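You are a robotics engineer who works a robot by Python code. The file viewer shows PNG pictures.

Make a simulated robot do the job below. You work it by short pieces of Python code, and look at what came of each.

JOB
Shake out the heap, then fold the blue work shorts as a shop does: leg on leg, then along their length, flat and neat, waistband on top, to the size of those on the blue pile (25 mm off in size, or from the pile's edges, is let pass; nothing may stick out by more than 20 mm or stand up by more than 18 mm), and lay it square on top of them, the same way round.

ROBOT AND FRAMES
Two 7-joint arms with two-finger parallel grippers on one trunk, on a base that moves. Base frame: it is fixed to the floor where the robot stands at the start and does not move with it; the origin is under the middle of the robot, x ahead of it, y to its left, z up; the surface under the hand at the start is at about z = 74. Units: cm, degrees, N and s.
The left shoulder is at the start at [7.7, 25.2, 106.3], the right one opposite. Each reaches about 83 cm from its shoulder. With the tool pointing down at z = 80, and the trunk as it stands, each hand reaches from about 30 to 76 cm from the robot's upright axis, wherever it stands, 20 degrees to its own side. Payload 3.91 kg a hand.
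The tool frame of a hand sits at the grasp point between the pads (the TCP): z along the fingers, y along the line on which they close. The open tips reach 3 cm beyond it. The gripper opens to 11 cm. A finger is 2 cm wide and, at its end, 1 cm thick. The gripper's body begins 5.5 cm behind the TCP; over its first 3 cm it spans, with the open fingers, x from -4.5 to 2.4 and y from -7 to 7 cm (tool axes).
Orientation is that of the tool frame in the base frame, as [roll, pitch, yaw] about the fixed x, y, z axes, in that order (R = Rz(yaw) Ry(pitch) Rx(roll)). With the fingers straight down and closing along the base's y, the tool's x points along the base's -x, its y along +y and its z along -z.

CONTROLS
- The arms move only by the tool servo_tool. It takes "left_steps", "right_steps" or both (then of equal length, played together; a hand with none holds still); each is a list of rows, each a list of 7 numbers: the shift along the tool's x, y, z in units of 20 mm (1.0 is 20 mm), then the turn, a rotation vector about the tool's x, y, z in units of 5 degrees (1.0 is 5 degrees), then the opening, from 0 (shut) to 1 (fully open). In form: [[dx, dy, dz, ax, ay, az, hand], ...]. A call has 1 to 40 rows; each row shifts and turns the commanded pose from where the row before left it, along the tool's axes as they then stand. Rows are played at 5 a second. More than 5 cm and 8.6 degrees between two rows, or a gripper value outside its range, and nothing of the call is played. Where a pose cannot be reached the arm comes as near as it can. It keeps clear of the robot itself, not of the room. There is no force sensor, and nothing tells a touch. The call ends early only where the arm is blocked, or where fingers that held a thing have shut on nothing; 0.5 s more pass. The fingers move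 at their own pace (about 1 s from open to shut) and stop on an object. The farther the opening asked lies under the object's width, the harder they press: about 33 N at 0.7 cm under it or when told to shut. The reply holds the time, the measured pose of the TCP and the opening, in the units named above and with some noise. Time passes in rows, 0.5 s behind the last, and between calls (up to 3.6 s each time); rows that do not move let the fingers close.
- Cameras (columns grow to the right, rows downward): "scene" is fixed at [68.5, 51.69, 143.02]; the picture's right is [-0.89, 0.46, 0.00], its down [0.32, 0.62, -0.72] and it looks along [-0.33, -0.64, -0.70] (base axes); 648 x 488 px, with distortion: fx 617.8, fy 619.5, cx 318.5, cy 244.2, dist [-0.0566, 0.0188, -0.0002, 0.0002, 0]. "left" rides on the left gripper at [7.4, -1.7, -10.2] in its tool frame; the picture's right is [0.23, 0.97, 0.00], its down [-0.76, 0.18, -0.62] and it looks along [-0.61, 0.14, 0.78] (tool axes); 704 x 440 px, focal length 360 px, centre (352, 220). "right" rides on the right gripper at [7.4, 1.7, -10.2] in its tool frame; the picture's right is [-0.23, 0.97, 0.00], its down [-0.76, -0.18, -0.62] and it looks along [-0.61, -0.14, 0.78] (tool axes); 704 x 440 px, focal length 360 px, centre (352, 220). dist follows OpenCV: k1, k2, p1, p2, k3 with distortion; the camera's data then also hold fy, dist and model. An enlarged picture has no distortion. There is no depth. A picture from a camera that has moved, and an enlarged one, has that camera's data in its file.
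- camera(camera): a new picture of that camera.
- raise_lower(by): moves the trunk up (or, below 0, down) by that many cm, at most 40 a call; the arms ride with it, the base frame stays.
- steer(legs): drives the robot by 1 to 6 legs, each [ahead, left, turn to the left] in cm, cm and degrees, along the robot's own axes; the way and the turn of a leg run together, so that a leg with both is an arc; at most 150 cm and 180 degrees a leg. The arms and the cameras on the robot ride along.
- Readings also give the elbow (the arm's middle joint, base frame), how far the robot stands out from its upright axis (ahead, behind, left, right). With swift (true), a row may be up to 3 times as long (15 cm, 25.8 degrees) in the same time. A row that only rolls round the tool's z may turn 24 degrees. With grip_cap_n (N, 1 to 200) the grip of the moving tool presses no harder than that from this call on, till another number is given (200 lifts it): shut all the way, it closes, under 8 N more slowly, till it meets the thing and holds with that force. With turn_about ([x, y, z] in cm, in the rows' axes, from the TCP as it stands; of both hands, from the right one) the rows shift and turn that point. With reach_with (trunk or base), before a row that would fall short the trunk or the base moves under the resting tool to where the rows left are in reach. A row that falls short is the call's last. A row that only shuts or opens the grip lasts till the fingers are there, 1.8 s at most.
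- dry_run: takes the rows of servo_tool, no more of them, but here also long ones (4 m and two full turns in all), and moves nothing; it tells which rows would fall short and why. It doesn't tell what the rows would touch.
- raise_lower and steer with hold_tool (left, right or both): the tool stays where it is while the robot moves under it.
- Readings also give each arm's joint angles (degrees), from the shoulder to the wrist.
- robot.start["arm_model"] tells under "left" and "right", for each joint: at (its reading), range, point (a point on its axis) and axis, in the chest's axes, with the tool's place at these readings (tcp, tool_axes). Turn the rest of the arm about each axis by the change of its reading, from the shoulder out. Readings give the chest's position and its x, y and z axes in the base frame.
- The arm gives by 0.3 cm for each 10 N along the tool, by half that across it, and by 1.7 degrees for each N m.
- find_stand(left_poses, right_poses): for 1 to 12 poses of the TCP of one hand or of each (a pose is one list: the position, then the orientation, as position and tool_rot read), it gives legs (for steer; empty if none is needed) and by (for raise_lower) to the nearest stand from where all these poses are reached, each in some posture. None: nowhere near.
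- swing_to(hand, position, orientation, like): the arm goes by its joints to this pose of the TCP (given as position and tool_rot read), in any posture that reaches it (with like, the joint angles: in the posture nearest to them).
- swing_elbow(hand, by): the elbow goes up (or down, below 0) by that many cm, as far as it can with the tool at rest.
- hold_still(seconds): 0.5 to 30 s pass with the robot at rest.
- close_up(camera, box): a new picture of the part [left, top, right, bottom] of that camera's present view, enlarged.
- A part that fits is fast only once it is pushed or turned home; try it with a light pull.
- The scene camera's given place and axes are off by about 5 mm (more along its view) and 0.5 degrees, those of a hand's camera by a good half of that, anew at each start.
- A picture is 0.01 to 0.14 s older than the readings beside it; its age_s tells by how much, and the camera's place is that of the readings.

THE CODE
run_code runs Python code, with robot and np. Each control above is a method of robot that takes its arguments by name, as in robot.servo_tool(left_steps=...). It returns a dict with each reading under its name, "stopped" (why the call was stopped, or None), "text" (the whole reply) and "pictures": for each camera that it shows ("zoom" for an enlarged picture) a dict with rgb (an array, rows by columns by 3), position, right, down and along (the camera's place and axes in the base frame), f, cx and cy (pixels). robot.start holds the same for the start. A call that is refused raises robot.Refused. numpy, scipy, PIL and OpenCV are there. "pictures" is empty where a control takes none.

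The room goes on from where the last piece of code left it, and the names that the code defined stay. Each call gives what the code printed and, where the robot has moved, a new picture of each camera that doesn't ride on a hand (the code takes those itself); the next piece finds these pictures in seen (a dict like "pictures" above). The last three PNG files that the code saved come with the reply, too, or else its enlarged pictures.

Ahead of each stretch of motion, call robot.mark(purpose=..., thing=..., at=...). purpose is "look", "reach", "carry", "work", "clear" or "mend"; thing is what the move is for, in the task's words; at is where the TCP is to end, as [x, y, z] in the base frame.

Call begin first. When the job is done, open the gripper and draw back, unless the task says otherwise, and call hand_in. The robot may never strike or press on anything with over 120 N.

Request:
begin()

```text
The code runs in /workdir/runs/start0.
clock: 0.0
left_position: [50.41, 24.81, 98.46]
left_tool_rot: [-179.7, 0.1, 179.6]
left_opening: 10.99
left_joint angles: [138.9, 49.0, -92.7, 104.1, 103.2, -96.6, 55.2]
left_elbow: [30.79, 48.41, 113.09]
right_position: [49.65, -3.27, 111.19]
right_tool_rot: [-179.9, -0.4, 179.6]
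right_opening: 10.99
right_joint angles: [153.6, 13.4, -92.7, 79.2, -60.3, 100.2, -111.8]
right_elbow: [36.01, -30.01, 123.4]
trunk travel left (down, up): [-32.6, 18.9]
robot x, y, heading: [-0.11, -0.34, 0.0]
stands out: [56.0, 31.0, 55.0, 36.0]
chest position: [5.99, 0.01, 107.36]
chest axes: [[0.8461, 0.0, -0.533], [0.0, 1.0, 0.0], [0.533, 0.0, 0.8461]]
at 0 s; pictures: scene
```

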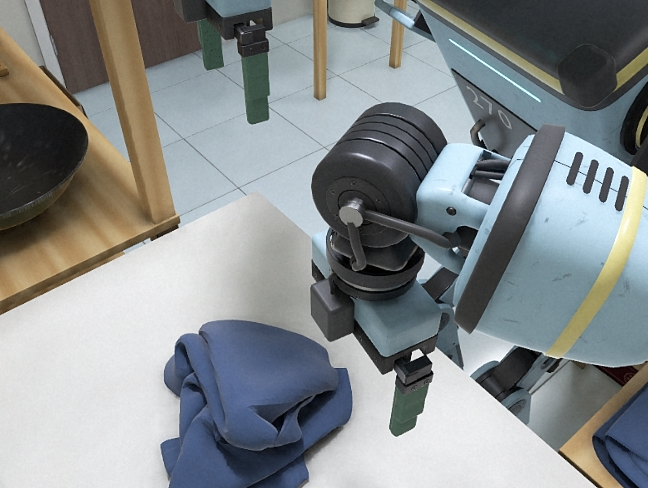

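```python
from PIL import Image
import json
def save(p,name):
    Image.fromarray(np.asarray(p['rgb']).astype(np.uint8)).save(name)
print(robot.start.keys())
for c in ['left','right','scene']:
    r=robot.camera(camera=c)
    p=r['pictures'][c]
    print({k:v for k,v in p.items() if k!='rgb'})
    save(p,c+'.png')
print(r['text'])
print(robot.start['arm_model'])
```

```text
dict_keys(['stopped', 'text', 'clock', 'left_position', 'left_tool_rot', 'left_opening', 'left_joint angles', 'left_elbow', 'right_position', 'right_tool_rot', 'right_opening', 'right_joint angles', 'right_elbow', 'trunk travel left (down, up)', 'robot x, y, heading', 'stands out', 'chest position', 'chest axes', 'pictures', 'arm_model'])
{'position': array([ 43.  ,  23.18, 108.69]), 'right': array([-0.221 ,  0.9753, -0.0063]), 'down': array([0.761 , 0.1765, 0.6243]), 'along': array([ 0.61  ,  0.1332, -0.7811]), 'f': 359.7, 'cx': 352.0, 'cy': 220.0, 'age_s': 0.026}
{'position': array([ 42.44,  -1.49, 121.51]), 'right': array([ 0.2336,  0.9723, -0.0038]), 'down': array([ 0.764 , -0.1812,  0.6193]), 'along': array([ 0.6014, -0.1476, -0.7852]), 'f': 359.7, 'cx': 352.0, 'cy': 220.0, 'age_s': 0.02}
{'position': array([ 68.5 ,  51.69, 143.02]), 'right': array([-0.8889,  0.458 ,  0.    ]), 'down': array([ 0.3194,  0.6198, -0.7168]), 'along': array([-0.3283, -0.6372, -0.6972]), 'f': 617.8, 'cx': 318.5, 'cy': 244.2, 'fy': 619.5, 'dist': array([-0.0566,  0.0188, -0.0002,  0.0002,  0.    ]), 'model': 'radial', 'age_s': 0.093}
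taken
{'left': {'at': [138.95, 49.03, -92.74, 104.14, 103.17, -96.55, 55.23], 'range': [[-66.0, 170.0], [-23.0, 147.0], [-147.0, 147.0], [2.0, 144.0], [-164.0, 164.0], [-115.0, 115.0], [-172.0, 172.0]], 'point': [[2.0, 18.2, 0.0], [2.0, 25.2, 0.0], [6.3, 32.74, 4.94], [17.92, 48.36, 18.07], [23.6, 42.02, 23.83], [32.16, 24.9, 32.19], [35.11, 24.87, 27.55]], 'axis': [[0.0, -1.0, 0.0], [-0.7541, 0.0, 0.6567], [-0.4306, -0.755, -0.4945], [0.7295, 0.0314, -0.6832], [-0.41, 0.8196, -0.4002], [-0.6993, -0.5642, -0.439], [-0.5349, 0.0056, 0.8449]], 'slides': [False, False, False, False, False, False, False], 'tcp': [42.33, 24.79, 16.14], 'tool_axes': [[-0.8448, 0.0075, -0.535], [0.0093, 1.0, -0.0008], [0.5349, -0.0056, -0.8449]]}, 'right': {'at': [153.64, 13.41, -92.75, 79.23, -60.32, 100.24, -111.83], 'range': [[-66.0, 170.0], [-23.0, 147.0], [-147.0, 147.0], [2.0, 144.0], [-164.0, 164.0], [-115.0, 115.0], [-172.0, 172.0]], 'point': [[2.0, -18.2, 0.0], [2.0, -25.2, 0.0], [6.31, -27.52, 8.7], [16.81, -30.0, 29.56], [20.21, -22.28, 35.43], [24.88, -3.24, 42.65], [27.79, -3.25, 37.98]], 'axis': [[0.0, -1.0, 0.0], [0.896, 0.0, -0.4441], [0.4319, -0.2319, 0.8716], [-0.89, 0.0466, 0.4535], [0.2239, 0.9112, 0.3459], [-0.7857, 0.3788, -0.489], [0.5276, -0.0023, -0.8495]], 'slides': [False, False, False, False, False, False, False], 'tcp': [34.91, -3.29, 26.51], 'tool_axes': [[-0.8495, 0.0075, -0.5276], [0.0076, 1.0, 0.002], [0.5276, -0.0023, -0.8495]]}}
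at 0 s; pictures: left.png, right.png, scene.png
```

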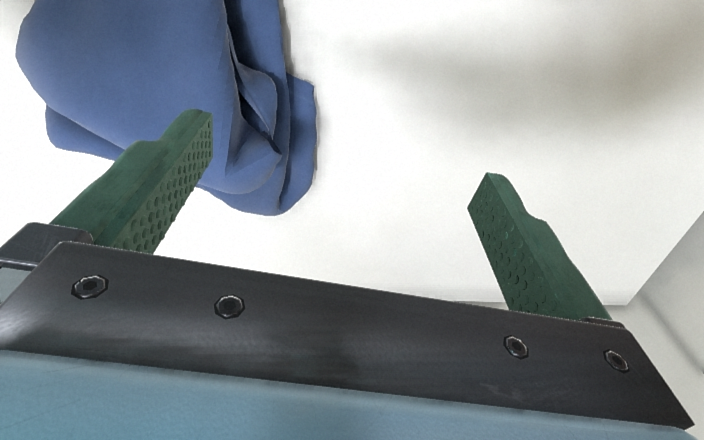

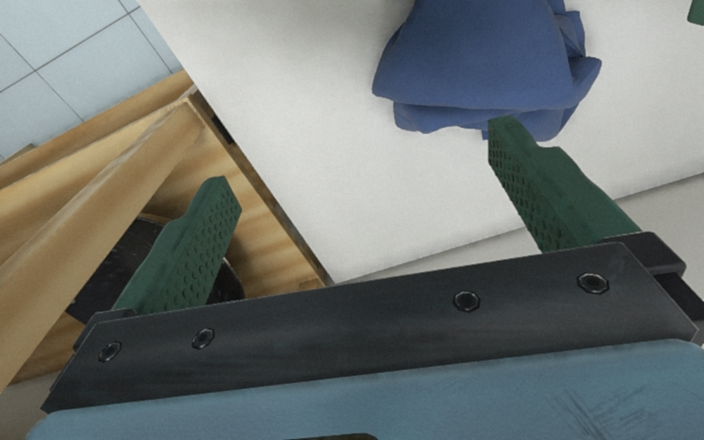

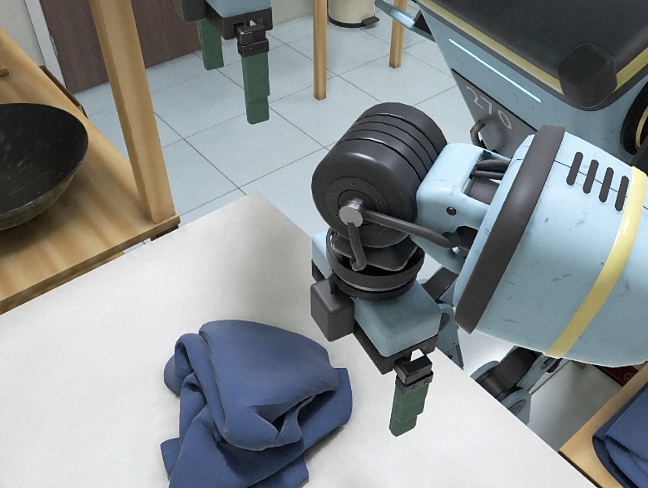

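```python
import cv2
from scipy.spatial.transform import Rotation as Rot
def ray(p,u,v):
    fx=p['f']; fy=p.get('fy',fx)
    if 'dist' in p and p['dist'] is not None:
        K=np.array([[fx,0,p['cx']],[0,fy,p['cy']],[0,0,1.]])
        x,y=cv2.undistortPoints(np.array([[[u,v]]],float),K,np.array(p['dist'],float))[0,0]
    else:
        x=(u-p['cx'])/fx; y=(v-p['cy'])/fy
    d=np.array(p['along'])+x*np.array(p['right'])+y*np.array(p['down'])
    return np.array(p['position'],float),d/np.linalg.norm(d)
def onz(p,u,v,z=74):
    o,d=ray(p,u,v); return o+d*(z-o[2])/d[2]
def proj(p,X):
    X=np.atleast_2d(np.array(X,float))-np.array(p['position'])
    a=X@np.array(p['along']); x=X@np.array(p['right'])/a; y=X@np.array(p['down'])/a
    if 'dist' in p and p['dist'] is not None:
        k1,k2,p1,p2,k3=p['dist']; r2=x*x+y*y; s=1+k1*r2+k2*r2*r2+k3*r2**3
        x,y=x*s+2*p1*x*y+p2*(r2+2*x*x), y*s+p1*(r2+2*y*y)+2*p2*x*y
    return np.stack([p['cx']+p['f']*x,p['cy']+p.get('fy',p['f'])*y],-1)
def tri(obs):
    A=np.zeros((3,3));b=np.zeros(3)
    for p,u,v in obs:
        o,d=ray(p,u,v);M=np.eye(3)-np.outer(d,d);A+=M;b+=M@o
    X=np.linalg.solve(A,b)
    return X,[float(np.linalg.norm(np.cross(X-ray(p,u,v)[0],ray(p,u,v)[1]))) for p,u,v in obs]
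def cam(c):
    return robot.camera(camera=c)['pictures'][c]
P0={c:cam(c) for c in ['left','right','scene']}
np.set_printoptions(precision=2,suppress=True)
s=P0['scene']
for n,uv in dict(corner=(256,192),edgeR=(560,452),edgeR2=(598,487),edgeL=(0,315),heapA=(225,320),heapB=(350,370),heapC=(165,380),heapD=(170,485),heapE=(305,485),pile=(595,437),pile2=(648,388),pile3=(622,487),stool=(560,452),stool2=(648,366),bl=(0,487)).items():
    print(n,onz(s,*uv))
l=P0['left'];r=P0['right']
for uv in [(628,304),(704,210),(450,300)]: print('L',onz(l,*uv))
for uv in [(334,283),(140,0),(704,172),(400,130),(375,90),(600,62),(550,140)]: print('R',onz(r,*uv))
def topview(p,z=74,xr=(10,110),yr=(-60,70),sc=7,grid=10):
    # x up, y left
    xs=np.arange(xr[1],xr[0],-1/sc); ys=np.arange(yr[1],yr[0],-1/sc)
    Y,X=np.meshgrid(ys,xs)
    W=np.stack([X.ravel(),Y.ravel(),np.full(X.size,z)],-1)
    a=(W-np.array(p['position']))@np.array(p['along'])
    uv=proj(p,W); uv[a<=1]=-100
    # guard distortion foldover
    rr=np.linalg.norm(W-np.array(p['position']),axis=1)
    uv[a/rr<0.5]=-100
    im=cv2.remap(np.asarray(p['rgb']).astype(np.uint8),uv[:,0].reshape(X.shape).astype(np.float32),uv[:,1].reshape(X.shape).astype(np.float32),cv2.INTER_CUBIC)
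    im=np.ascontiguousarray(im)
    if grid:
        ov=im.copy()
        for x in np.arange(np.ceil(xr[0]/grid)*grid,xr[1],grid):
            v=int(round((xr[1]-x)*sc)); cv2.line(ov,(0,v),(im.shape[1],v),(255,0,0),1); cv2.putText(im,str(int(x)),(2,v-2),0,0.4,(255,0,0),1);cv2.putText(ov,str(int(x)),(2,v-2),0,0.4,(255,0,0),1)
        for y in np.arange(np.ceil(yr[0]/grid)*grid,yr[1],grid):
            u=int(round((yr[1]-y)*sc)); cv2.line(ov,(u,0),(u,im.shape[0]),(255,0,0),1); cv2.putText(im,str(int(y)),(u+2,12),0,0.4,(255,0,0),1);cv2.putText(ov,str(int(y)),(u+2,12),0,0.4,(255,0,0),1)
        im=cv2.addWeighted(im,0.7,ov,0.3,0)
    return im
for c in P0: Image.fromarray(topview(P0[c],xr=(-10,110))).save('top_'+c+'.png')
```

```text
corner [ 39.75 -28.07  74.  ]
edgeR [26.55 33.74 74.  ]
edgeR2 [25.66 39.15 74.  ]
edgeL [ 83.89 -19.5   74.  ]
heapA [54.94 -3.75 74.  ]
heapB [43.23 11.77 74.  ]
heapC [65.63  2.06 74.  ]
heapD [69.45 16.1  74.  ]
heapE [55.56 23.16 74.  ]
pile [21.33 34.28 74.  ]
pile2 [ 9.94 32.4  74.  ]
pile3 [23.18 40.49 74.  ]
stool [26.55 33.74 74.  ]
stool2 [ 7.21 29.94 74.  ]
bl [87.3  7.5 74. ]
L [76.5  73.19 74.  ]
L [59.06 69.86 74.  ]
L [81.73 46.78 74.  ]
R [ 93.25 -17.5   74.  ]
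R [ 42.29 -26.43  74.  ]
R [82.13 43.65 74.  ]
R [64.73 -0.1  74.  ]
R [58.46 -2.43 74.  ]
R [61.58 25.51 74.  ]
R [71.21 20.49 74.  ]
at 0 s; pictures: top_left.png, top_right.png, top_scene.png
```

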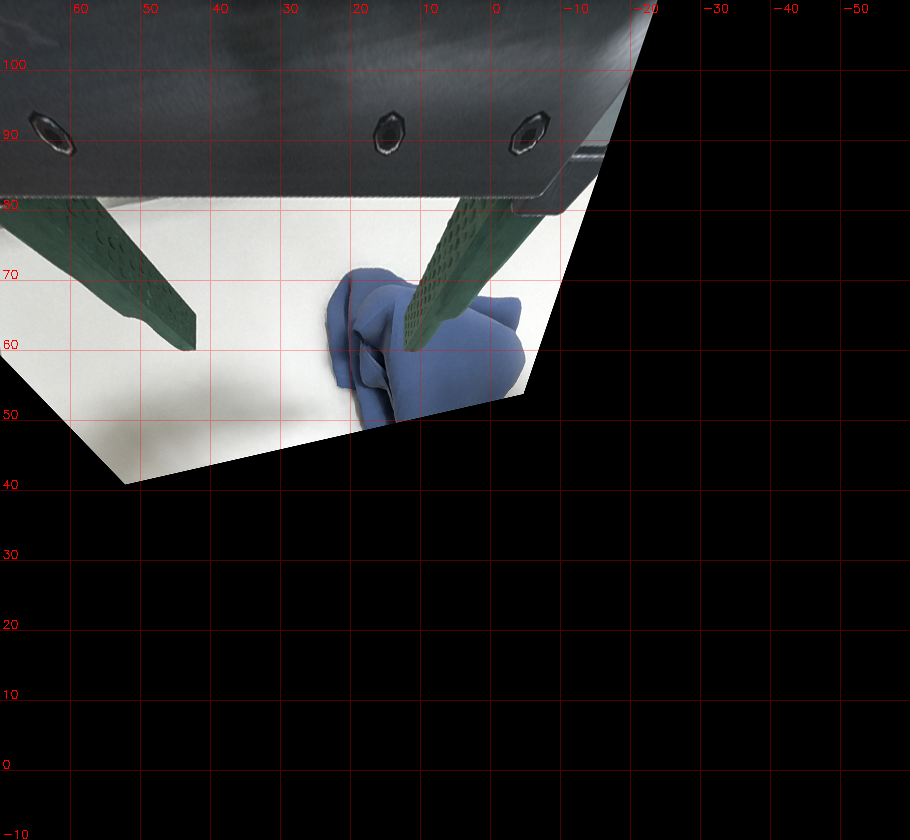

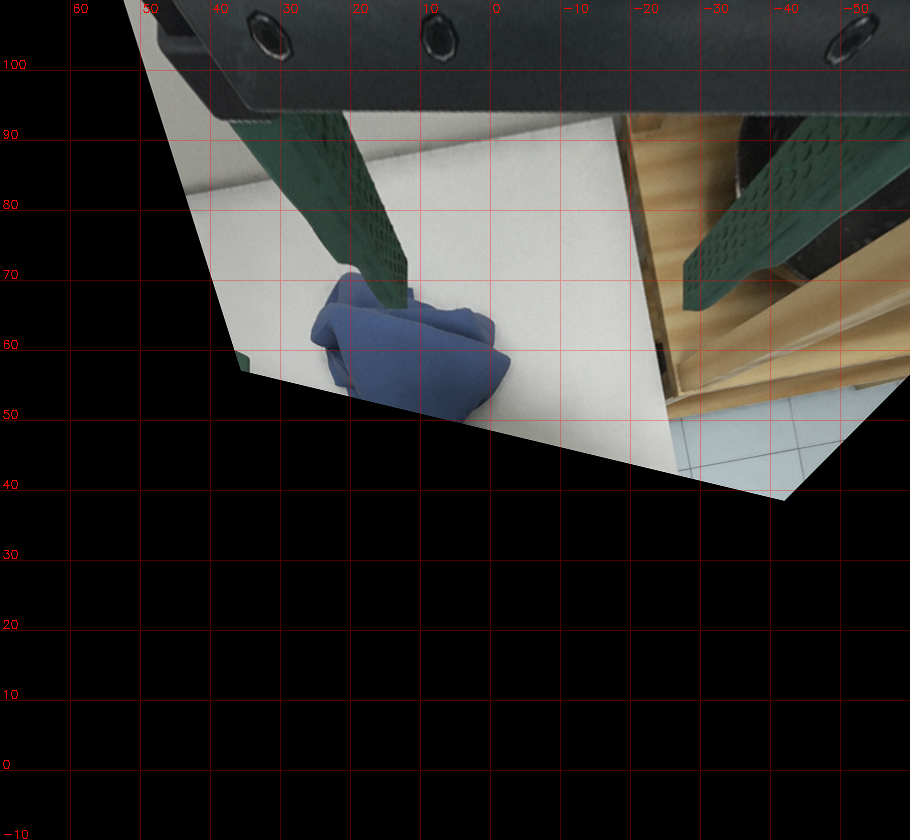

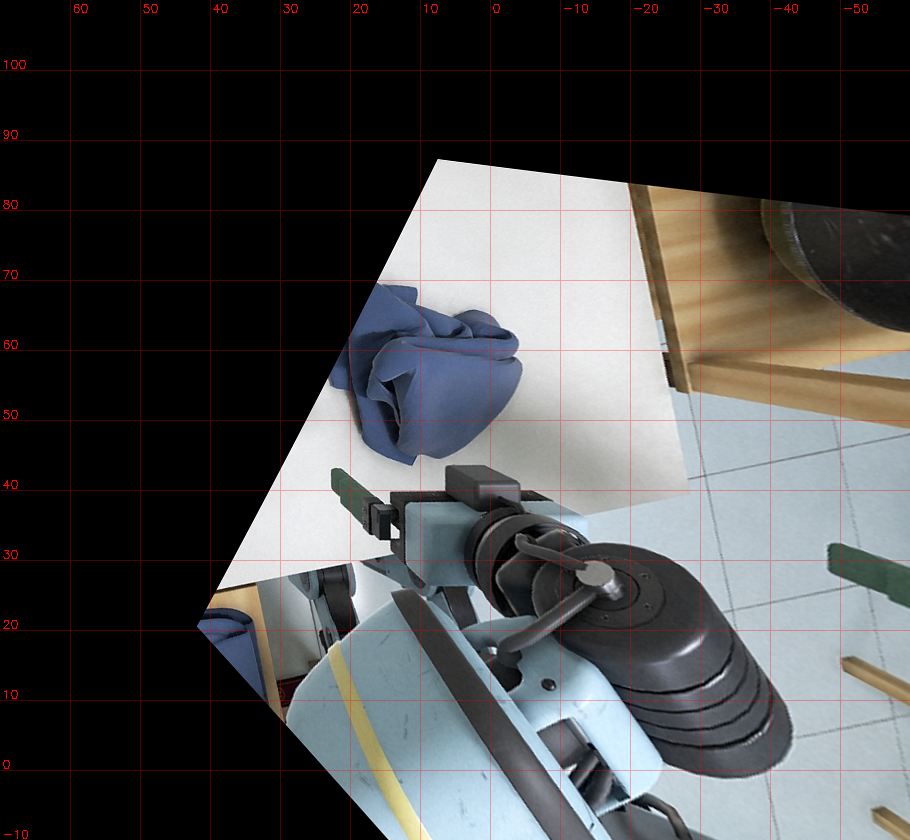

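```python
def zoom(c,box):
    return robot.close_up(camera=c,box=box)['pictures']['zoom']
def enh(rgb,g=1.0,lo=None,hi=None):
    a=np.asarray(rgb).astype(float)
    if lo is None: lo=0
    if hi is None: hi=180
    return (np.clip((a-lo)/(hi-lo),0,1)**g*255).astype(np.uint8)
z1=zoom('scene',[140,300,390,488]); z2=zoom('scene',[528,350,648,488]); z3=zoom('left',[0,0,352,220])
for i,z in enumerate([z1,z2,z3]):
    print(z['rgb'].shape)
    Image.fromarray(enh(z['rgb'])).save(f'z{i}.png')
```

```text
(488, 648, 3)
(488, 648, 3)
(440, 704, 3)
at 0 s; pictures: z0.png, z1.png, z2.png
```

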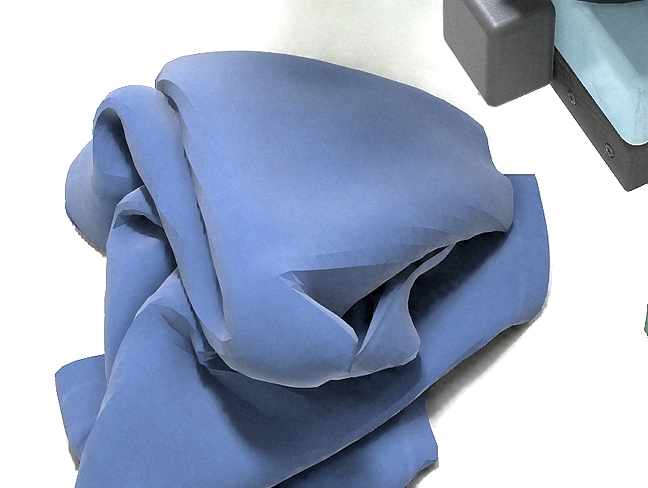

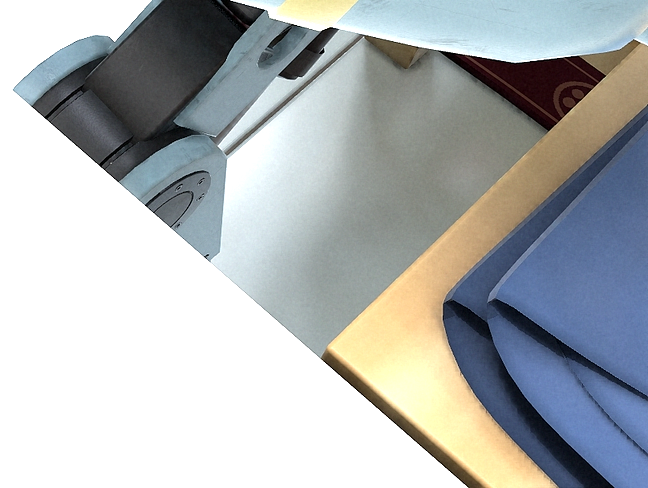

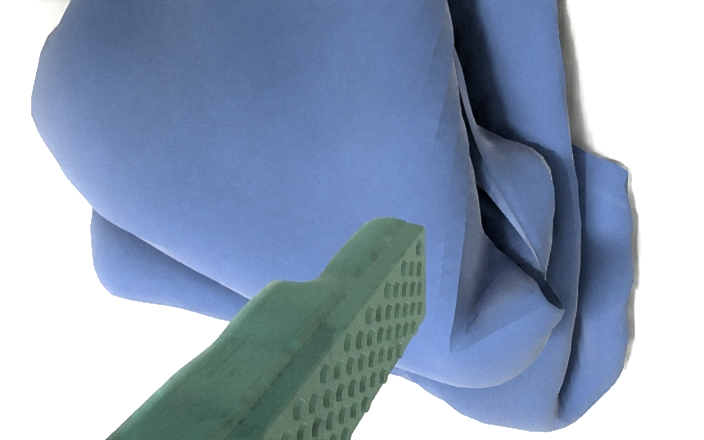

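```python
def auto(rgb):
    a=np.asarray(rgb).astype(float)
    m=(a[...,2]-a[...,0])>18
    g=a.mean(-1)
    lo,hi=np.percentile(g[m],[1,99.5]) if m.sum()>100 else (0,255)
    return (np.clip((a-lo*0.7)/(hi*1.25-lo*0.7),0,1)*255).astype(np.uint8)
z1=zoom('scene',[150,410,260,488]); z2=zoom('scene',[230,360,360,460]); z3=zoom('left',[190,50,350,220]);z4=zoom('right',[360,0,620,150])
Image.fromarray(np.hstack([auto(z1['rgb']),auto(z2['rgb'])])).save('z0.png')
Image.fromarray(auto(z3['rgb'])).save('z1.png')
Image.fromarray(auto(z4['rgb'])).save('z2.png')
```

```text
at 0 s; pictures: z0.png, z1.png, z2.png
```

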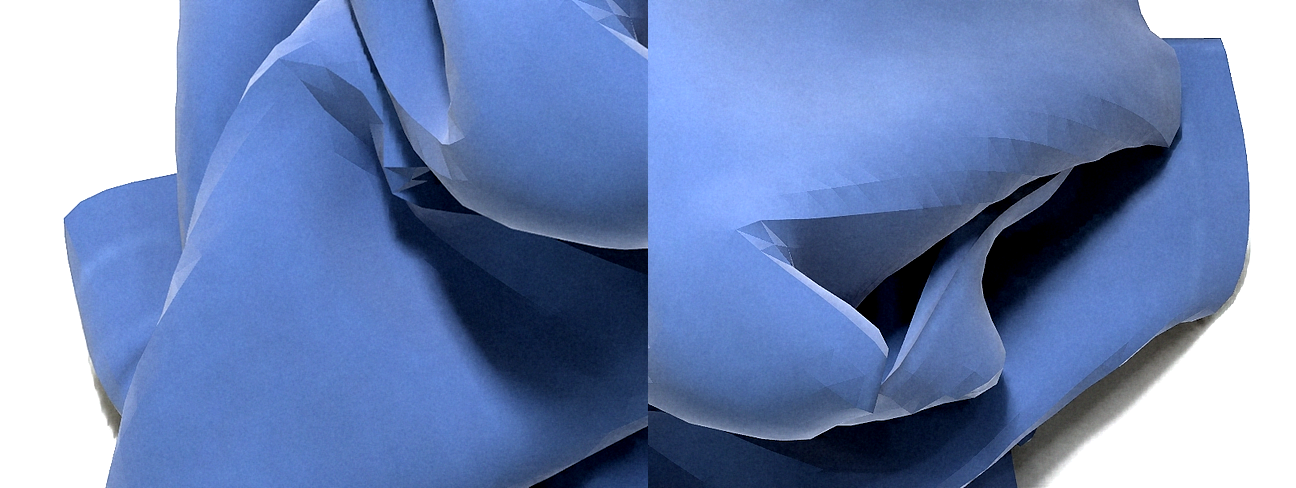

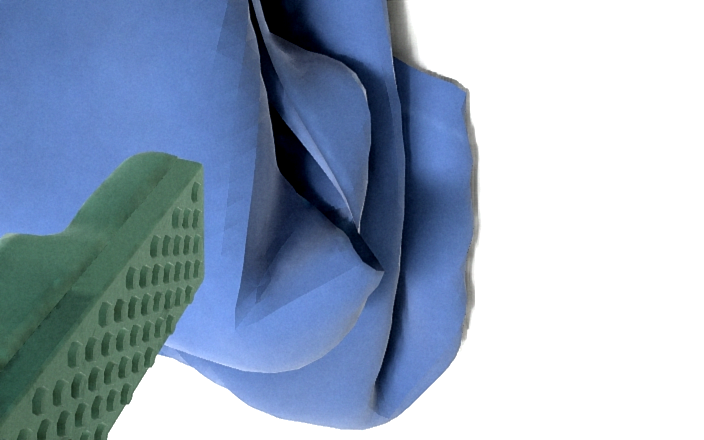

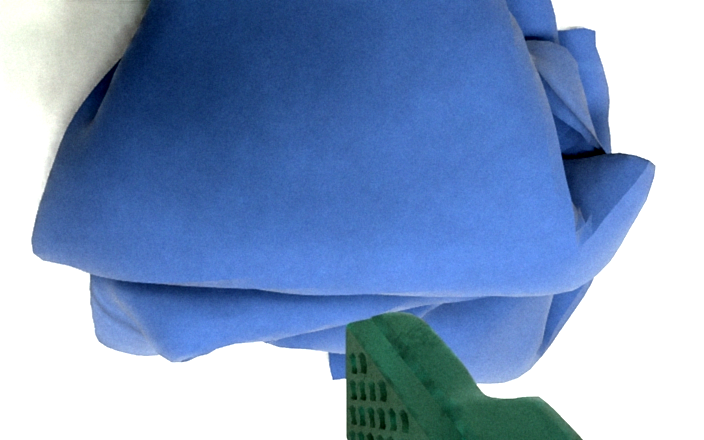

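```python
from scipy.spatial.transform import Slerp
from scipy.optimize import least_squares
ST=dict(robot.start)
def upd(r):
    for k,v in r.items():
        if k not in('pictures',): ST[k]=v
    return r
def rpy2R(e): return Rot.from_euler('xyz',e,degrees=True).as_matrix()
def R2rpy(R): return Rot.from_matrix(R).as_euler('xyz',degrees=True)
def pose(h): return np.array(ST[h+'_position'],float),rpy2R(ST[h+'_tool_rot'])
RD=np.diag([-1.,1,-1])
def Rz(a): return Rot.from_euler('z',a,degrees=True).as_matrix()
def Ry(a): return Rot.from_euler('y',a,degrees=True).as_matrix()
def Rx(a): return Rot.from_euler('x',a,degrees=True).as_matrix()
def down(yaw=0,pitch=0,roll=0):
    # yaw about z; pitch>0: fingers point forward (to the yawed x); roll>0: fingers point to the yawed +y
    return Rz(yaw)@Ry(-pitch)@Rx(roll)@RD
AM=robot.start['arm_model']
def fk(h,q,chest=None):
    m=AM[h]; R=np.eye(3); t=np.zeros(3); pts=[]
    for i in range(7):
        p=np.array(m['point'][i]); a=np.array(m['axis'][i]); a=a/np.linalg.norm(a)
        pts.append(R@p+t)
        Ri=Rot.from_rotvec(a*np.radians(q[i]-m['at'][i])).as_matrix()
        t=t+R@(p-Ri@p); R=R@Ri
    tcp=R@np.array(m['tcp'])+t; Rt=R@np.array(m['tool_axes']).T
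    cp,C=chest if chest else (np.array(ST['chest position']),np.array(ST['chest axes']).T)
    return C@tcp+cp,C@Rt,np.array(pts)@C.T+cp
for h in ['left','right']:
    a,b,c=fk(h,ST[h+'_joint angles']); print(a,R2rpy(b),c[3],c[5])
def ik(h,p,R,q0=None,chest=None):
    q0=np.array(ST[h+'_joint angles'] if q0 is None else q0,float)
    rg=np.array(AM[h]['range'])
    def f(q):
        a,b,_=fk(h,q,chest)
        return np.r_[a-p,Rot.from_matrix(b@R.T).as_rotvec()*30,(q-q0)*0.002]
    s=least_squares(f,np.clip(q0,rg[:,0]+2.1,rg[:,1]-2.1),bounds=(rg[:,0]+2,rg[:,1]-2))
    return s.x,np.linalg.norm(s.fun[:6]),fk(h,s.x,chest)[2]
def poses2rows(p0,R0,seq):
    rows=[];p,R=p0,R0
    for (p1,R1,g) in seq:
        d=R.T@(p1-p)/2.0; w=Rot.from_matrix(R.T@R1).as_rotvec(degrees=True)/5
        rows.append([*map(float,d),*map(float,w),float(np.clip(g,0,1))]); p,R=p1,R1
    return rows
def seg(p0,R0,g0,p1,R1,g1,n,ease=False):
    sl=Slerp([0,1],Rot.from_matrix([R0,R1])); out=[]
    for i in range(1,n+1):
        t=i/n
        if ease: t=0.5*t+0.5*(1-np.cos(np.pi*t))/2
        out.append((p0+(p1-p0)*t,sl(t).as_matrix(),g0+(g1-g0)*t))
    return out
def nrows(p0,R0,p1,R1,v=4.0,w=7.5):
    return max(1,int(np.ceil(max(np.linalg.norm(p1-p0)/v,np.degrees(Rot.from_matrix(R0.T@R1).magnitude())/w))))
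G={'left':1.0,'right':1.0}
def plan(wl=None,wr=None,v=4.0,w=7.5,ns=None):
    # waypoints lists of (p,R,g); None keeps; both lists of equal length
    W={'left':wl,'right':wr}; hs=[h for h in W if W[h]]
    cur={h:(*pose(h),G[h]) for h in hs}; seq={h:[] for h in hs}
    for k in range(len(W[hs[0]])):
        tg={}
        for h in hs:
            p,R,g=W[h][k]
            tg[h]=(cur[h][0] if p is None else np.array(p,float),cur[h][1] if R is None else R,cur[h][2] if g is None else g)
        n=max(nrows(cur[h][0],cur[h][1],tg[h][0],tg[h][1],v,w) for h in hs)
        if ns and ns[k]: n=max(n,ns[k])
        for h in hs:
            seq[h]+=seg(*cur[h],*tg[h],n); cur[h]=tg[h]
    return seq
def torows(seq): return {h+'_steps':poses2rows(*pose(h),seq[h]) for h in seq}
def dry(seq,**k):
    r=robot.dry_run(**torows(seq),**k); print(r['text']); return r
def brief():
    for h in ['left','right']: print(h,ST[h+'_position'],ST[h+'_tool_rot'],'open',ST[h+'_opening'],'q',ST[h+'_joint angles'],'elbow',ST[h+'_elbow'])
    print('t',ST['clock'],'chest',ST['chest position'],'base',ST['robot x, y, heading'],'stopped',ST['stopped'])
def play(seq,quiet=False,**k):
    r=upd(robot.servo_tool(**torows(seq),**k))
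    for h in seq: G[h]=seq[h][-1][2]
    if r['stopped']: print('STOPPED',r['text'])
    if not quiet: brief()
    return r
TA=11.4
U=np.array([np.cos(np.radians(TA)),np.sin(np.radians(TA)),0]);V=np.array([-U[1],U[0],0])
def T(u,v,z): return U*u+V*v+np.array([0,0,z])
def toT(p): p=np.array(p); return np.stack([p@U,p@V,p[...,2]],-1)
def handcam(h,p,R):
    s=1 if h=='left' else -1
    return dict(position=p+R@np.array([7.4,-1.7*s,-10.2]),right=R@np.array([0.23*s,0.973,0]),down=R@np.array([-0.76,0.18*s,-0.62]),along=R@np.array([-0.61,0.14*s,0.78]),f=359.7,cx=352,cy=220)
pile=[T(27,32,77),T(27,58,77),T(2,32,77),T(2,58,77)]
for p,R in [((32,42,108),down(101,-15,20)),((30,45,106),down(101,-20,25)),((32,42,106),down(110,-15,15)),((34,44,106),down(120,-12,15))]:
    p=np.array(p,float)
    q,e,pts=ik('left',p,R); print(q,e,pts[3],pts[5]); print(proj(handcam('left',p,R),pile).round().tolist())
```

```text
[50.4  24.79 98.44] [-179.68    0.06  179.54] [ 30.8   48.36 113.08] [ 50.38  24.9  117.44]
[ 49.66  -3.25 111.18] [-179.96   -0.4   179.55] [ 35.98 -29.98 123.39] [ 49.78  -3.23 130.19]
[ 168.     84.   -107.49  112.84  133.13 -113.    141.61] 3.9272661067635575 [ 12.74  58.   110.2 ] [ 37.91  45.96 123.38]
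[[353.0, 76.0], [330.0, 265.0], [512.0, 95.0], [465.0, 251.0]]
[ 168.     89.31 -111.86  112.1   134.09 -113.    135.9 ] 5.785244971558433 [ 10.7   58.45 107.8 ] [ 37.67  49.34 119.72]
[[323.0, 63.0], [315.0, 272.0], [486.0, 79.0], [455.0, 246.0]]
[ 168.     89.36 -104.53  115.63  128.31 -113.    148.24] 1.3583696700664019 [ 10.51  58.45 108.12] [ 35.21  47.55 123.08]
[[382.0, 103.0], [322.0, 289.0], [536.0, 152.0], [462.0, 300.0]]
[ 168.     88.17 -105.82  111.1   124.06 -113.    153.55] 1.451548625681862 [ 11.02  58.38 108.56] [ 36.59  49.21 123.21]
[[403.0, 106.0], [309.0, 278.0], [532.0, 180.0], [438.0, 310.0]]
at 0 s; pictures: none, as the robot has not moved
```

```python
def lookopt(h,pts,q0=None,umin=30,umax=674,vmin=15,vmax=235,zmin=95,wq=0.05,seeds=8,extra=None):
    q0=np.array(ST[h+'_joint angles'] if q0 is None else q0,float); rg=np.array(AM[h]['range']); res=[]
    rng=np.random.default_rng(0)
    def f(q):
        p,R,J=fk(h,q); c=handcam(h,p,R); uv=proj(c,pts)
        dep=(np.array(pts)-c['position'])@c['along']
        uv=np.clip(uv,-2000,2000)
        e=[np.maximum(0,umin-uv[:,0])*.3,np.maximum(0,uv[:,0]-umax)*.3,np.maximum(0,vmin-uv[:,1])*.3,np.maximum(0,uv[:,1]-vmax)*.3,np.maximum(0,10-dep)*10,[max(0,zmin-p[2])*3],(q-q0)*wq*np.array([1.5,1.5,1.2,1.2,.7,.7,.5])]
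        if extra: e.append(extra(p,R,J,c))
        return np.concatenate(e)
    for i in range(seeds):
        s=least_squares(f,np.clip(q0+(rng.normal(0,30,7) if i else 0),rg[:,0]+8.1,rg[:,1]-8.1),bounds=(rg[:,0]+8,rg[:,1]-8))
        res.append((s.cost,s.x))
    res.sort(key=lambda x:x[0]); return res
pc=T(14,45,77)
ex=lambda p,R,J,c: [0.5*max(0,np.linalg.norm((c['position']-pc)[:2])-22),0.3*max(0,J[3][1]-56)]
for c,q in lookopt('left',pile,extra=ex)[:5]:
    p,R,J=fk('left',q); print(round(c,1),q,p,R2rpy(R),'elb',J[3],'wr',J[5],'cam',handcam('left',p,R)['position'],R[:,2])
```

```text
7.4 [ 148.49   74.23  -89.58  136.    156.   -107.     74.12] [ 21.59  27.8  105.01] [-167.13  -39.25  173.92] elb [ 18.37  56.42 111.6 ] wr [ 33.69  30.77 119.35] cam [ 22.46  28.32 117.68] [-0.64 -0.16 -0.75]
7.4 [ 148.49   74.23  -89.58  136.    156.   -107.     74.12] [ 21.59  27.8  105.01] [-167.13  -39.25  173.92] elb [ 18.37  56.42 111.6 ] wr [ 33.69  30.77 119.35] cam [ 22.46  28.32 117.68] [-0.64 -0.16 -0.75]
7.4 [ 148.49   74.23  -89.58  136.    156.   -107.     74.12] [ 21.59  27.8  105.01] [-167.13  -39.25  173.92] elb [ 18.37  56.42 111.6 ] wr [ 33.69  30.77 119.35] cam [ 22.46  28.32 117.68] [-0.64 -0.16 -0.75]
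24.0 [ 101.78  113.2   -36.19  121.83  128.55 -107.    110.53] [ 25.66  46.27 107.86] [-176.6   -12.42  -92.23] elb [ -2.23  56.49 112.57] wr [ 24.68  50.38 126.38] cam [ 26.56  41.21 119.49] [ 0.05 -0.22 -0.97]
34.6 [ 162.     74.58 -119.43  136.    113.21 -107.    147.9 ] [30.21 35.18 94.94] [162.17   9.42 -93.69] elb [ 17.36  56.59 112.44] wr [ 35.81  31.86 112.78] cam [ 34.38  26.09 102.79] [-0.3   0.18 -0.94]
at 0 s; pictures: none, as the robot has not moved
```

```python
ex=lambda p,R,J,c: [0.2*max(0,np.linalg.norm((c['position']-pc)[:2])-22),0.3*max(0,J[3][1]-57),2*max(0,29-p[0])]
for c,q in lookopt('left',pile,extra=ex,seeds=14)[:14]:
    p,R,J=fk('left',q); print(round(c,1),q,p,R2rpy(R),'elb',J[3],'wr',J[5],'cam',handcam('left',p,R)['position'],R[:,2])
```

```text
5.8 [ 144.69   63.26  -95.5   121.3   153.5  -107.     74.57] [ 28.93  25.59 104.52] [-170.03  -46.29 -178.82] elb [ 24.09  53.58 112.78] wr [ 42.38  29.17 117.46] cam [ 31.29  25.73 117.01] [-0.71 -0.19 -0.68]
5.8 [ 144.69   63.26  -95.5   121.3   153.5  -107.     74.57] [ 28.93  25.59 104.52] [-170.03  -46.29 -178.82] elb [ 24.09  53.58 112.78] wr [ 42.38  29.17 117.46] cam [ 31.29  25.73 117.01] [-0.71 -0.19 -0.68]
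5.8 [ 144.69   63.26  -95.5   121.3   153.5  -107.     74.57] [ 28.93  25.59 104.52] [-170.03  -46.29 -178.82] elb [ 24.09  53.58 112.78] wr [ 42.38  29.17 117.46] cam [ 31.29  25.73 117.01] [-0.71 -0.19 -0.68]
5.8 [ 144.69   63.26  -95.5   121.3   153.5  -107.     74.57] [ 28.93  25.59 104.52] [-170.03  -46.29 -178.82] elb [ 24.09  53.58 112.78] wr [ 42.38  29.17 117.46] cam [ 31.29  25.73 117.01] [-0.71 -0.19 -0.68]
12.2 [ 150.65   66.92 -107.88  136.    114.35 -107.    152.37] [31.04 31.86 95.  ] [161.43  11.27 -98.06] elb [ 21.9   54.7  112.95] wr [ 36.52  27.53 112.67] cam [ 34.58  22.22 102.5 ] [-0.29  0.23 -0.93]
12.2 [ 150.65   66.92 -107.88  136.    114.35 -107.    152.37] [31.04 31.86 95.  ] [161.43  11.27 -98.06] elb [ 21.9   54.7  112.95] wr [ 36.52  27.53 112.67] cam [ 34.58  22.22 102.5 ] [-0.29  0.23 -0.93]
12.2 [ 150.65   66.92 -107.88  136.    114.35 -107.    152.37] [31.04 31.86 95.  ] [161.43  11.27 -98.06] elb [ 21.9   54.7  112.95] wr [ 36.52  27.53 112.67] cam [ 34.58  22.22 102.5 ] [-0.29  0.23 -0.93]
25.4 [  92.71  110.86  -34.59  109.2   128.79 -107.    102.12] [ 28.74  50.18 107.85] [-177.96  -18.38  -91.78] elb [ -0.03  56.91 113.5 ] wr [ 28.24  56.18 125.87] cam [ 29.95  46.35 119.91] [ 0.03 -0.32 -0.95]
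39523.4 [  62.06  113.03 -139.    136.    -83.12  -90.26  127.76] [12.09 51.69 80.9 ] [124.85  56.05 144.58] elb [  0.15  56.61 114.89] wr [-4.29 44.22 86.97] cam [ 0.31 48.6  77.24] [ 0.86  0.39 -0.32]
112864.5 [  80.36   76.75 -139.    104.12   84.86  -39.42   21.53] [-1.02 45.53 54.86] [-168.    -41.49  173.66] elb [13.29 57.15 98.24] wr [11.65 48.09 68.78] cam [ 0.32 45.84 67.5 ] [-0.67 -0.14 -0.73]
112864.5 [  80.36   76.75 -138.99  104.12   84.86  -39.42   21.53] [-1.02 45.53 54.86] [-168.    -41.49  173.66] elb [13.29 57.15 98.24] wr [11.65 48.09 68.78] cam [ 0.32 45.84 67.5 ] [-0.67 -0.14 -0.73]
190103.7 [ 120.88   72.71 -129.37  132.98  117.69  -77.38  -26.12] [16.9  27.79 77.72] [-123.71    0.45  108.04] elb [ 19.74  56.29 104.12] wr [31.9  32.76 88.27] cam [21.76 37.21 84.74] [-0.79 -0.26 -0.56]
469758.7 [ 154.14   82.76  -57.92  135.99  116.78 -105.82    2.52] [ 30.84  33.48 115.06] [154.3   22.22 116.84] elb [ 12.54  57.9  111.2 ] wr [ 20.56  35.54 130.9 ] cam [ 20.99  39.76 120.08] [ 0.54 -0.11 -0.83]
568292.3 [159.08 102.42 -83.53 101.47 147.63 -43.   107.29] [ 41.57  51.26 129.45] [ -66.94  -54.   -143.84] elb [  4.08  58.35 104.02] wr [ 26.39  61.81 125.07] cam [ 30.54  55.65 134.  ] [ 0.8  -0.56  0.23]
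at 0 s; pictures: none, as the robot has not moved
```

```python
p=np.array([31,30,104.5]);R=rpy2R([-172,-46,-178.8])
print(ik('left',p,R)[:2], proj(handcam('left',p,R),pile))
sq=plan(wl=[(p,R,1)])
r=dry(sq)
if 'short' not in r['text'] or 'no row' in r['text'].lower():
    robot.mark(purpose='look',thing='blue pile',at=p.tolist())
    play(sq)
    PL=cam('left'); save(PL,'left.png')
```

```text
(array([ 156.61,   64.62, -111.01,  115.58,  150.9 , -113.  ,   63.98]), np.float64(0.0013878293413453777)) [[416.07 177.08]
 [629.5  198.44]
 [427.6  -15.57]
 [624.84  10.16]]
every row is in reach
left [30.96, 29.96, 104.54] [-171.8, -46.0, -179.0] open 10.99 q [147.4, 65.7, -99.8, 115.6, 150.3, -115.1, 68.0] elbow [22.7, 54.31, 112.78]
right [49.63, -3.28, 111.19] [-179.9, -0.4, 179.6] open 10.99 q [153.6, 13.4, -92.7, 79.2, -60.3, 100.2, -111.8] elbow [36.01, -30.01, 123.4]
t 1.9 chest [5.98, 0.01, 107.35] base [-0.11, -0.34, 0.0] stopped None
at 2 s; pictures: scene, left.png
```

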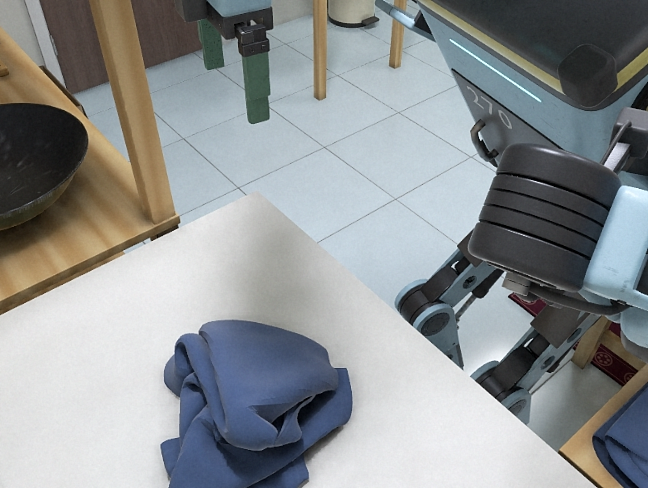

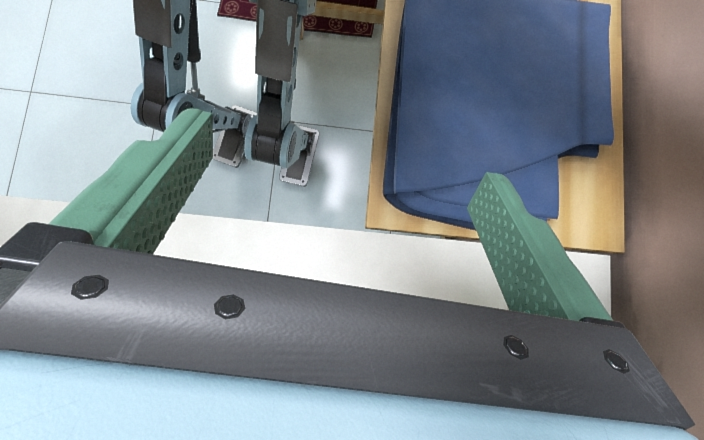

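```python
def topT(p,z=74,ur=(25,95),vr=(-40,62),sc=9,grid=10,gain=None):
    us=np.arange(ur[1],ur[0],-1/sc); vs=np.arange(vr[1],vr[0],-1/sc)
    Vv,Uu=np.meshgrid(vs,us)
    W=Uu.reshape(-1,1)*U+Vv.reshape(-1,1)*V+np.array([0,0,z])
    a=(W-np.array(p['position']))@np.array(p['along']); rr=np.linalg.norm(W-np.array(p['position']),axis=1)
    uv=proj(p,W); uv[a/rr<0.45]=-100
    src=np.asarray(p['rgb']).astype(np.uint8)
    if gain: src=auto(src)
    im=np.ascontiguousarray(cv2.remap(src,uv[:,0].reshape(Uu.shape).astype(np.float32),uv[:,1].reshape(Uu.shape).astype(np.float32),cv2.INTER_CUBIC))
    if grid:
        ov=im.copy()
        for x in np.arange(np.ceil(ur[0]/grid)*grid,ur[1],grid):
            v=int(round((ur[1]-x)*sc)); cv2.line(ov,(0,v),(im.shape[1],v),(255,0,0),1)
            for I in(im,ov): cv2.putText(I,str(int(x)),(2,v-2),0,0.45,(255,0,0),1)
        for y in np.arange(np.ceil(vr[0]/grid)*grid,vr[1],grid):
            u=int(round((vr[1]-y)*sc)); cv2.line(ov,(u,0),(u,im.shape[0]),(255,0,0),1)
            for I in(im,ov): cv2.putText(I,str(int(y)),(u+2,12),0,0.45,(255,0,0),1)
        im=cv2.addWeighted(im,0.75,ov,0.25,0)
    return im
S1=cam('scene')
ZP=zoom('left',[330,0,704,260]); Image.fromarray(enh(ZP['rgb'],hi=200)).save('z0.png')
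Image.fromarray(topT(PL,z=76,ur=(-5,42),vr=(20,70),sc=16,grid=5,gain=1)).save('z1.png')
ZS=zoom('scene',[540,350,648,488])
print(toT(onz(PL,366,228)),toT(onz(PL,624,252)),toT(onz(PL,611,254)),toT(onz(PL,0,196)),toT(onz(PL,384,0)))
print(tri([(PL,366,228),(S1,560,449)]))
print(tri([(PL,384,194),(S1,594,436)]),tri([(PL,394,194),(S1,602,437)]))
Image.fromarray(ZS['rgb']).save('z2.png')
```

```text
[33.17 26.75 74.  ] [33.28 59.48 74.  ] [33.68 57.76 74.  ] [ 33.27 -15.5   74.  ] [ 2.5  26.81 74.  ]
(array([26.99, 33.18, 74.58]), [0.5417906713289682, 0.5417906713289685])
(array([22.49, 34.05, 75.12]), [0.5026489655642257, 0.50264896556423]) (array([22.51, 34.99, 76.33]), [0.40832375367927043, 0.40832375367928225])
at 2 s; pictures: z0.png, z1.png, z2.png
```

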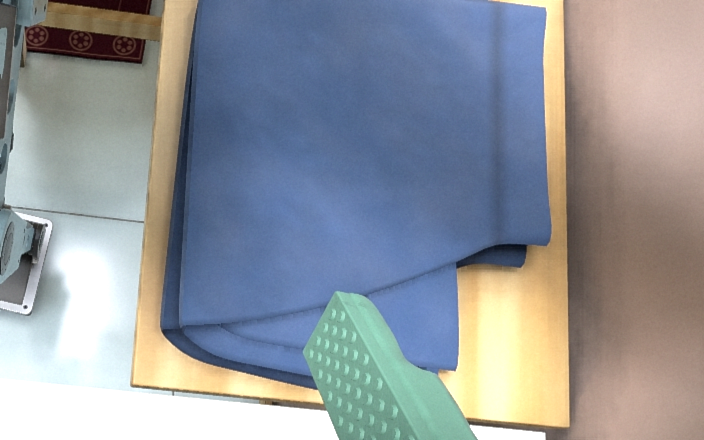

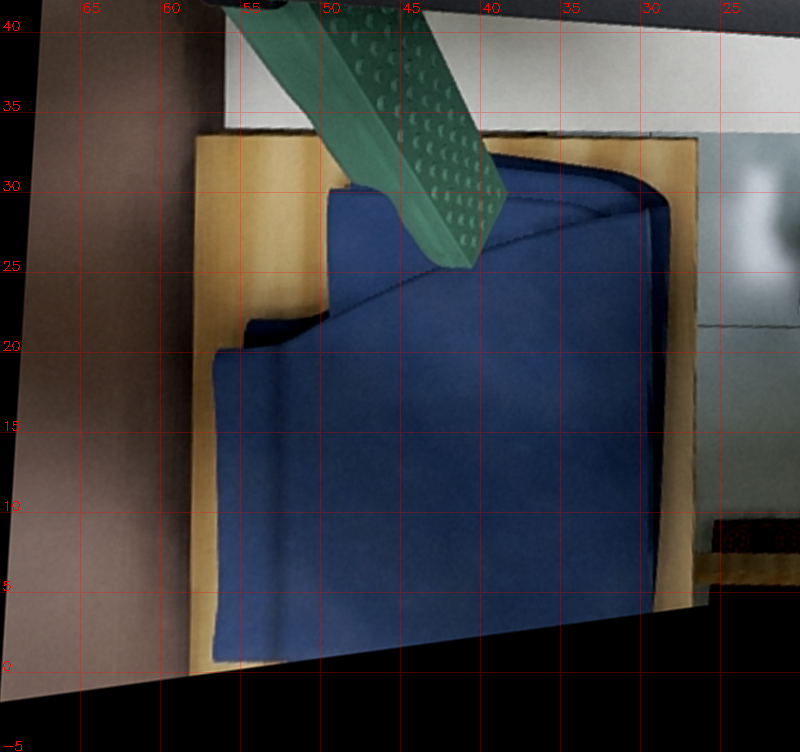

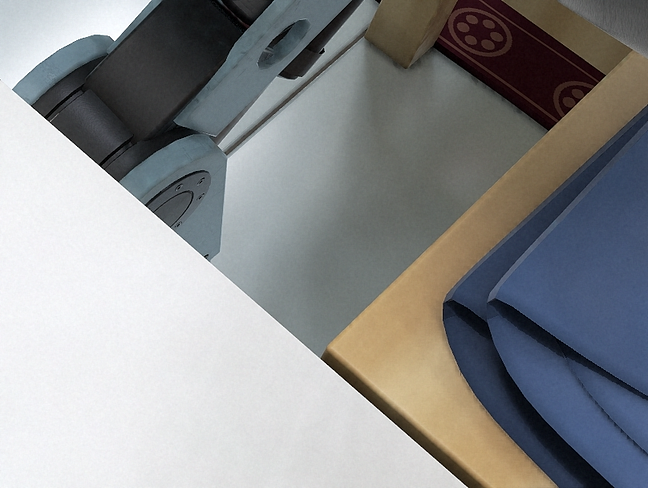

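```python
def zavg(c,box,n=4):
    zs=[zoom(c,box) for i in range(n)]
    z=dict(zs[0]); z['rgb']=np.mean([np.asarray(k['rgb']).astype(float) for k in zs],0); return z
def detail(rgb,s1=2,s2=18,k=5):
    a=np.asarray(rgb).astype(np.float32); g=np.log(a[...,2]+5)
    m=((a[...,2]-a[...,0])>12).astype(np.float32)
    b=lambda x,s:cv2.GaussianBlur(x*m,(0,0),s)/(cv2.GaussianBlur(m,(0,0),s)+1e-4)
    d=(b(g,s1)-b(g,s2))*k
    return (np.clip(0.5+d,0,1)*255*m).astype(np.uint8)
ZH=zavg('scene',[135,310,375,488],6)
Image.fromarray(auto(ZH['rgb'])).resize((1296,976),Image.BICUBIC).save('z0.png')
Image.fromarray(detail(ZH['rgb'],1.5,8,7)).resize((1296,976),Image.BICUBIC).save('z1.png')
ZP=zavg('left',[330,0,704,260],6)
Image.fromarray(detail(ZP['rgb'],1.5,10,7)).save('z2.png')
```

```text
at 2 s; pictures: z0.png, z1.png, z2.png
```

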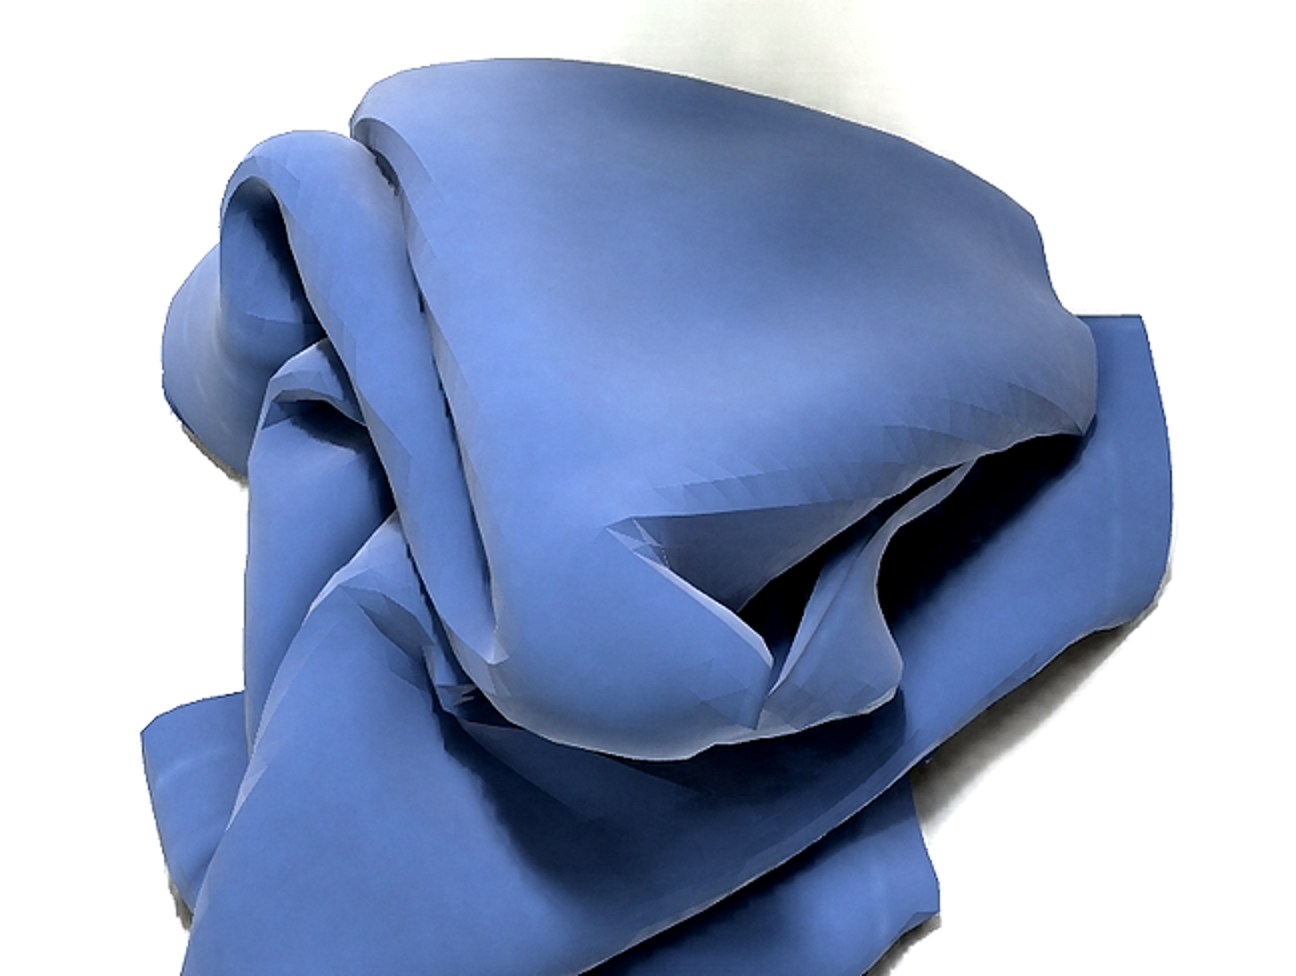

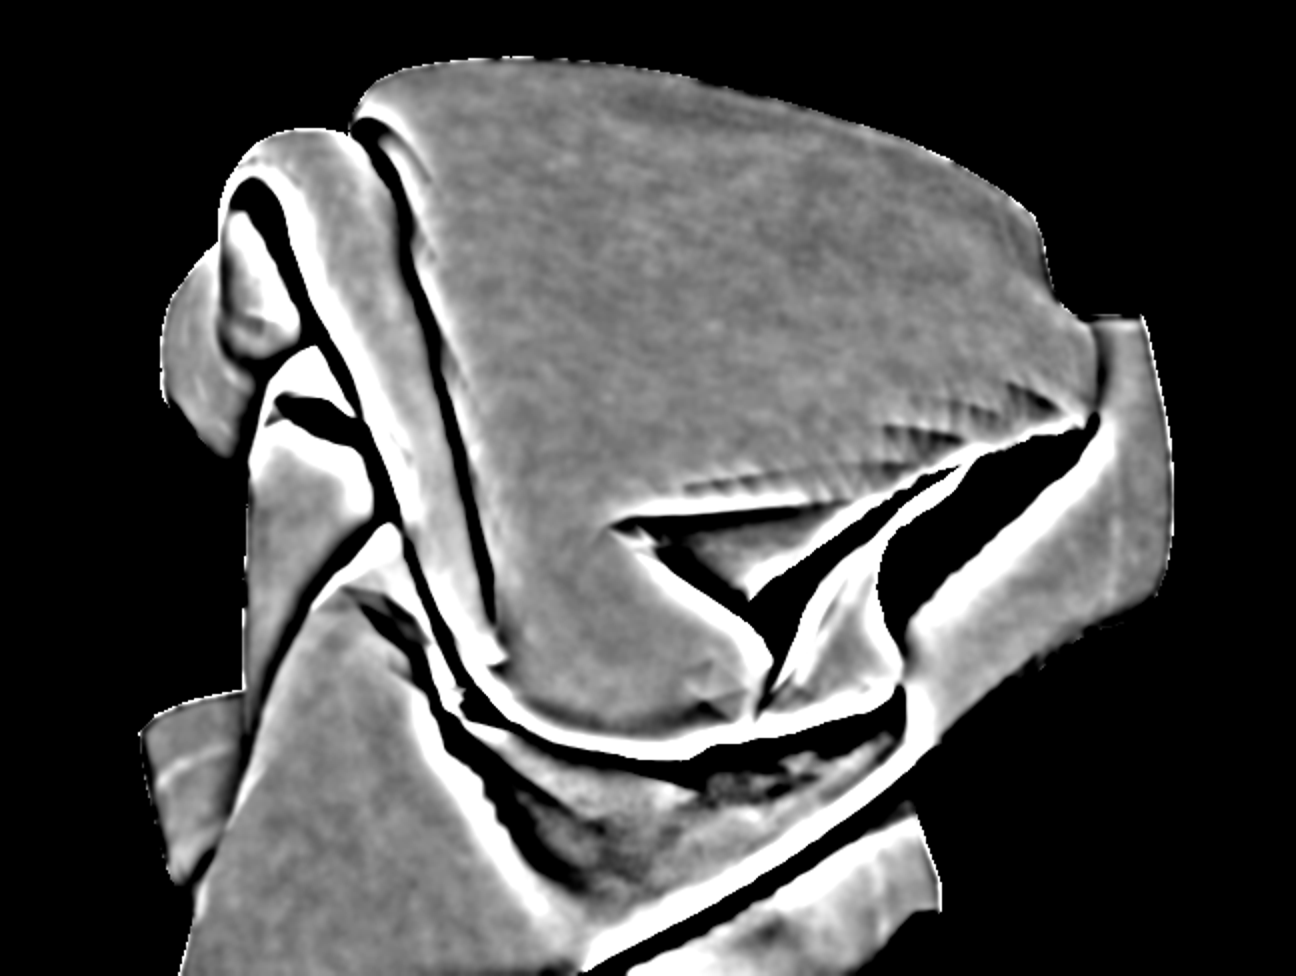

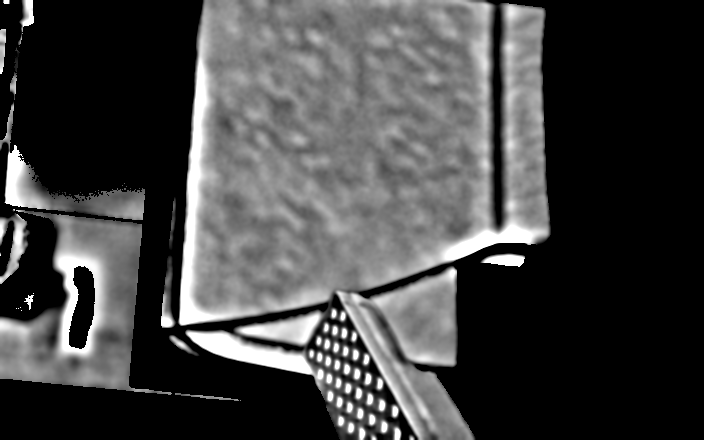

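```python
ZR=zavg('right',[360,0,620,150],6)
Image.fromarray(np.vstack([auto(ZR['rgb']),np.dstack([detail(ZR['rgb'],1.5,8,7)]*3)])).save('z0.png')
Image.fromarray(topT(ZH,z=75,ur=(40,76),vr=(-20,16),sc=24,grid=5,gain=1)).save('z1.png')
# 3D points of the heap
l0=P0['left']; r0=P0['right']; s0=P0['scene']
def z2s(x,y): return (ZH,x/2,y/2)
print('tip',tri([z2s(772,660),(l0,283,155),(r0,601,60)]))
print('B',tri([z2s(940,910),(l0,314,86),(r0,579,11)]))
print('A',toT(onz(ZH,70,367,74.5)),'B',toT(onz(ZH,470,455,74.5)),'C',toT(onz(ZH,570,158,74.5)),'D',toT(onz(ZH,582,295,74.5)))
print('top left',tri([z2s(360,110),(l0,16,55),(r0,373,92)]))
```

```text
tip (array([57.53, 20.52, 83.34]), [0.21651665698824824, 0.23855315176921393, 0.2608023234031779])
B (array([54.96, 22.24, 73.81]), [0.3701234805353388, 0.2965637848691026, 0.15276428660028404])
A [69.76 -2.79 74.5 ] B [58.32 11.55 74.5 ] C [45.13  2.71 74.5 ] D [49.59  8.78 74.5 ]
top left (array([58.21, -3.12, 75.22]), [0.6258998874900543, 0.8591107614874276, 0.4177637719986668])
at 2 s; pictures: z0.png, z1.png
```

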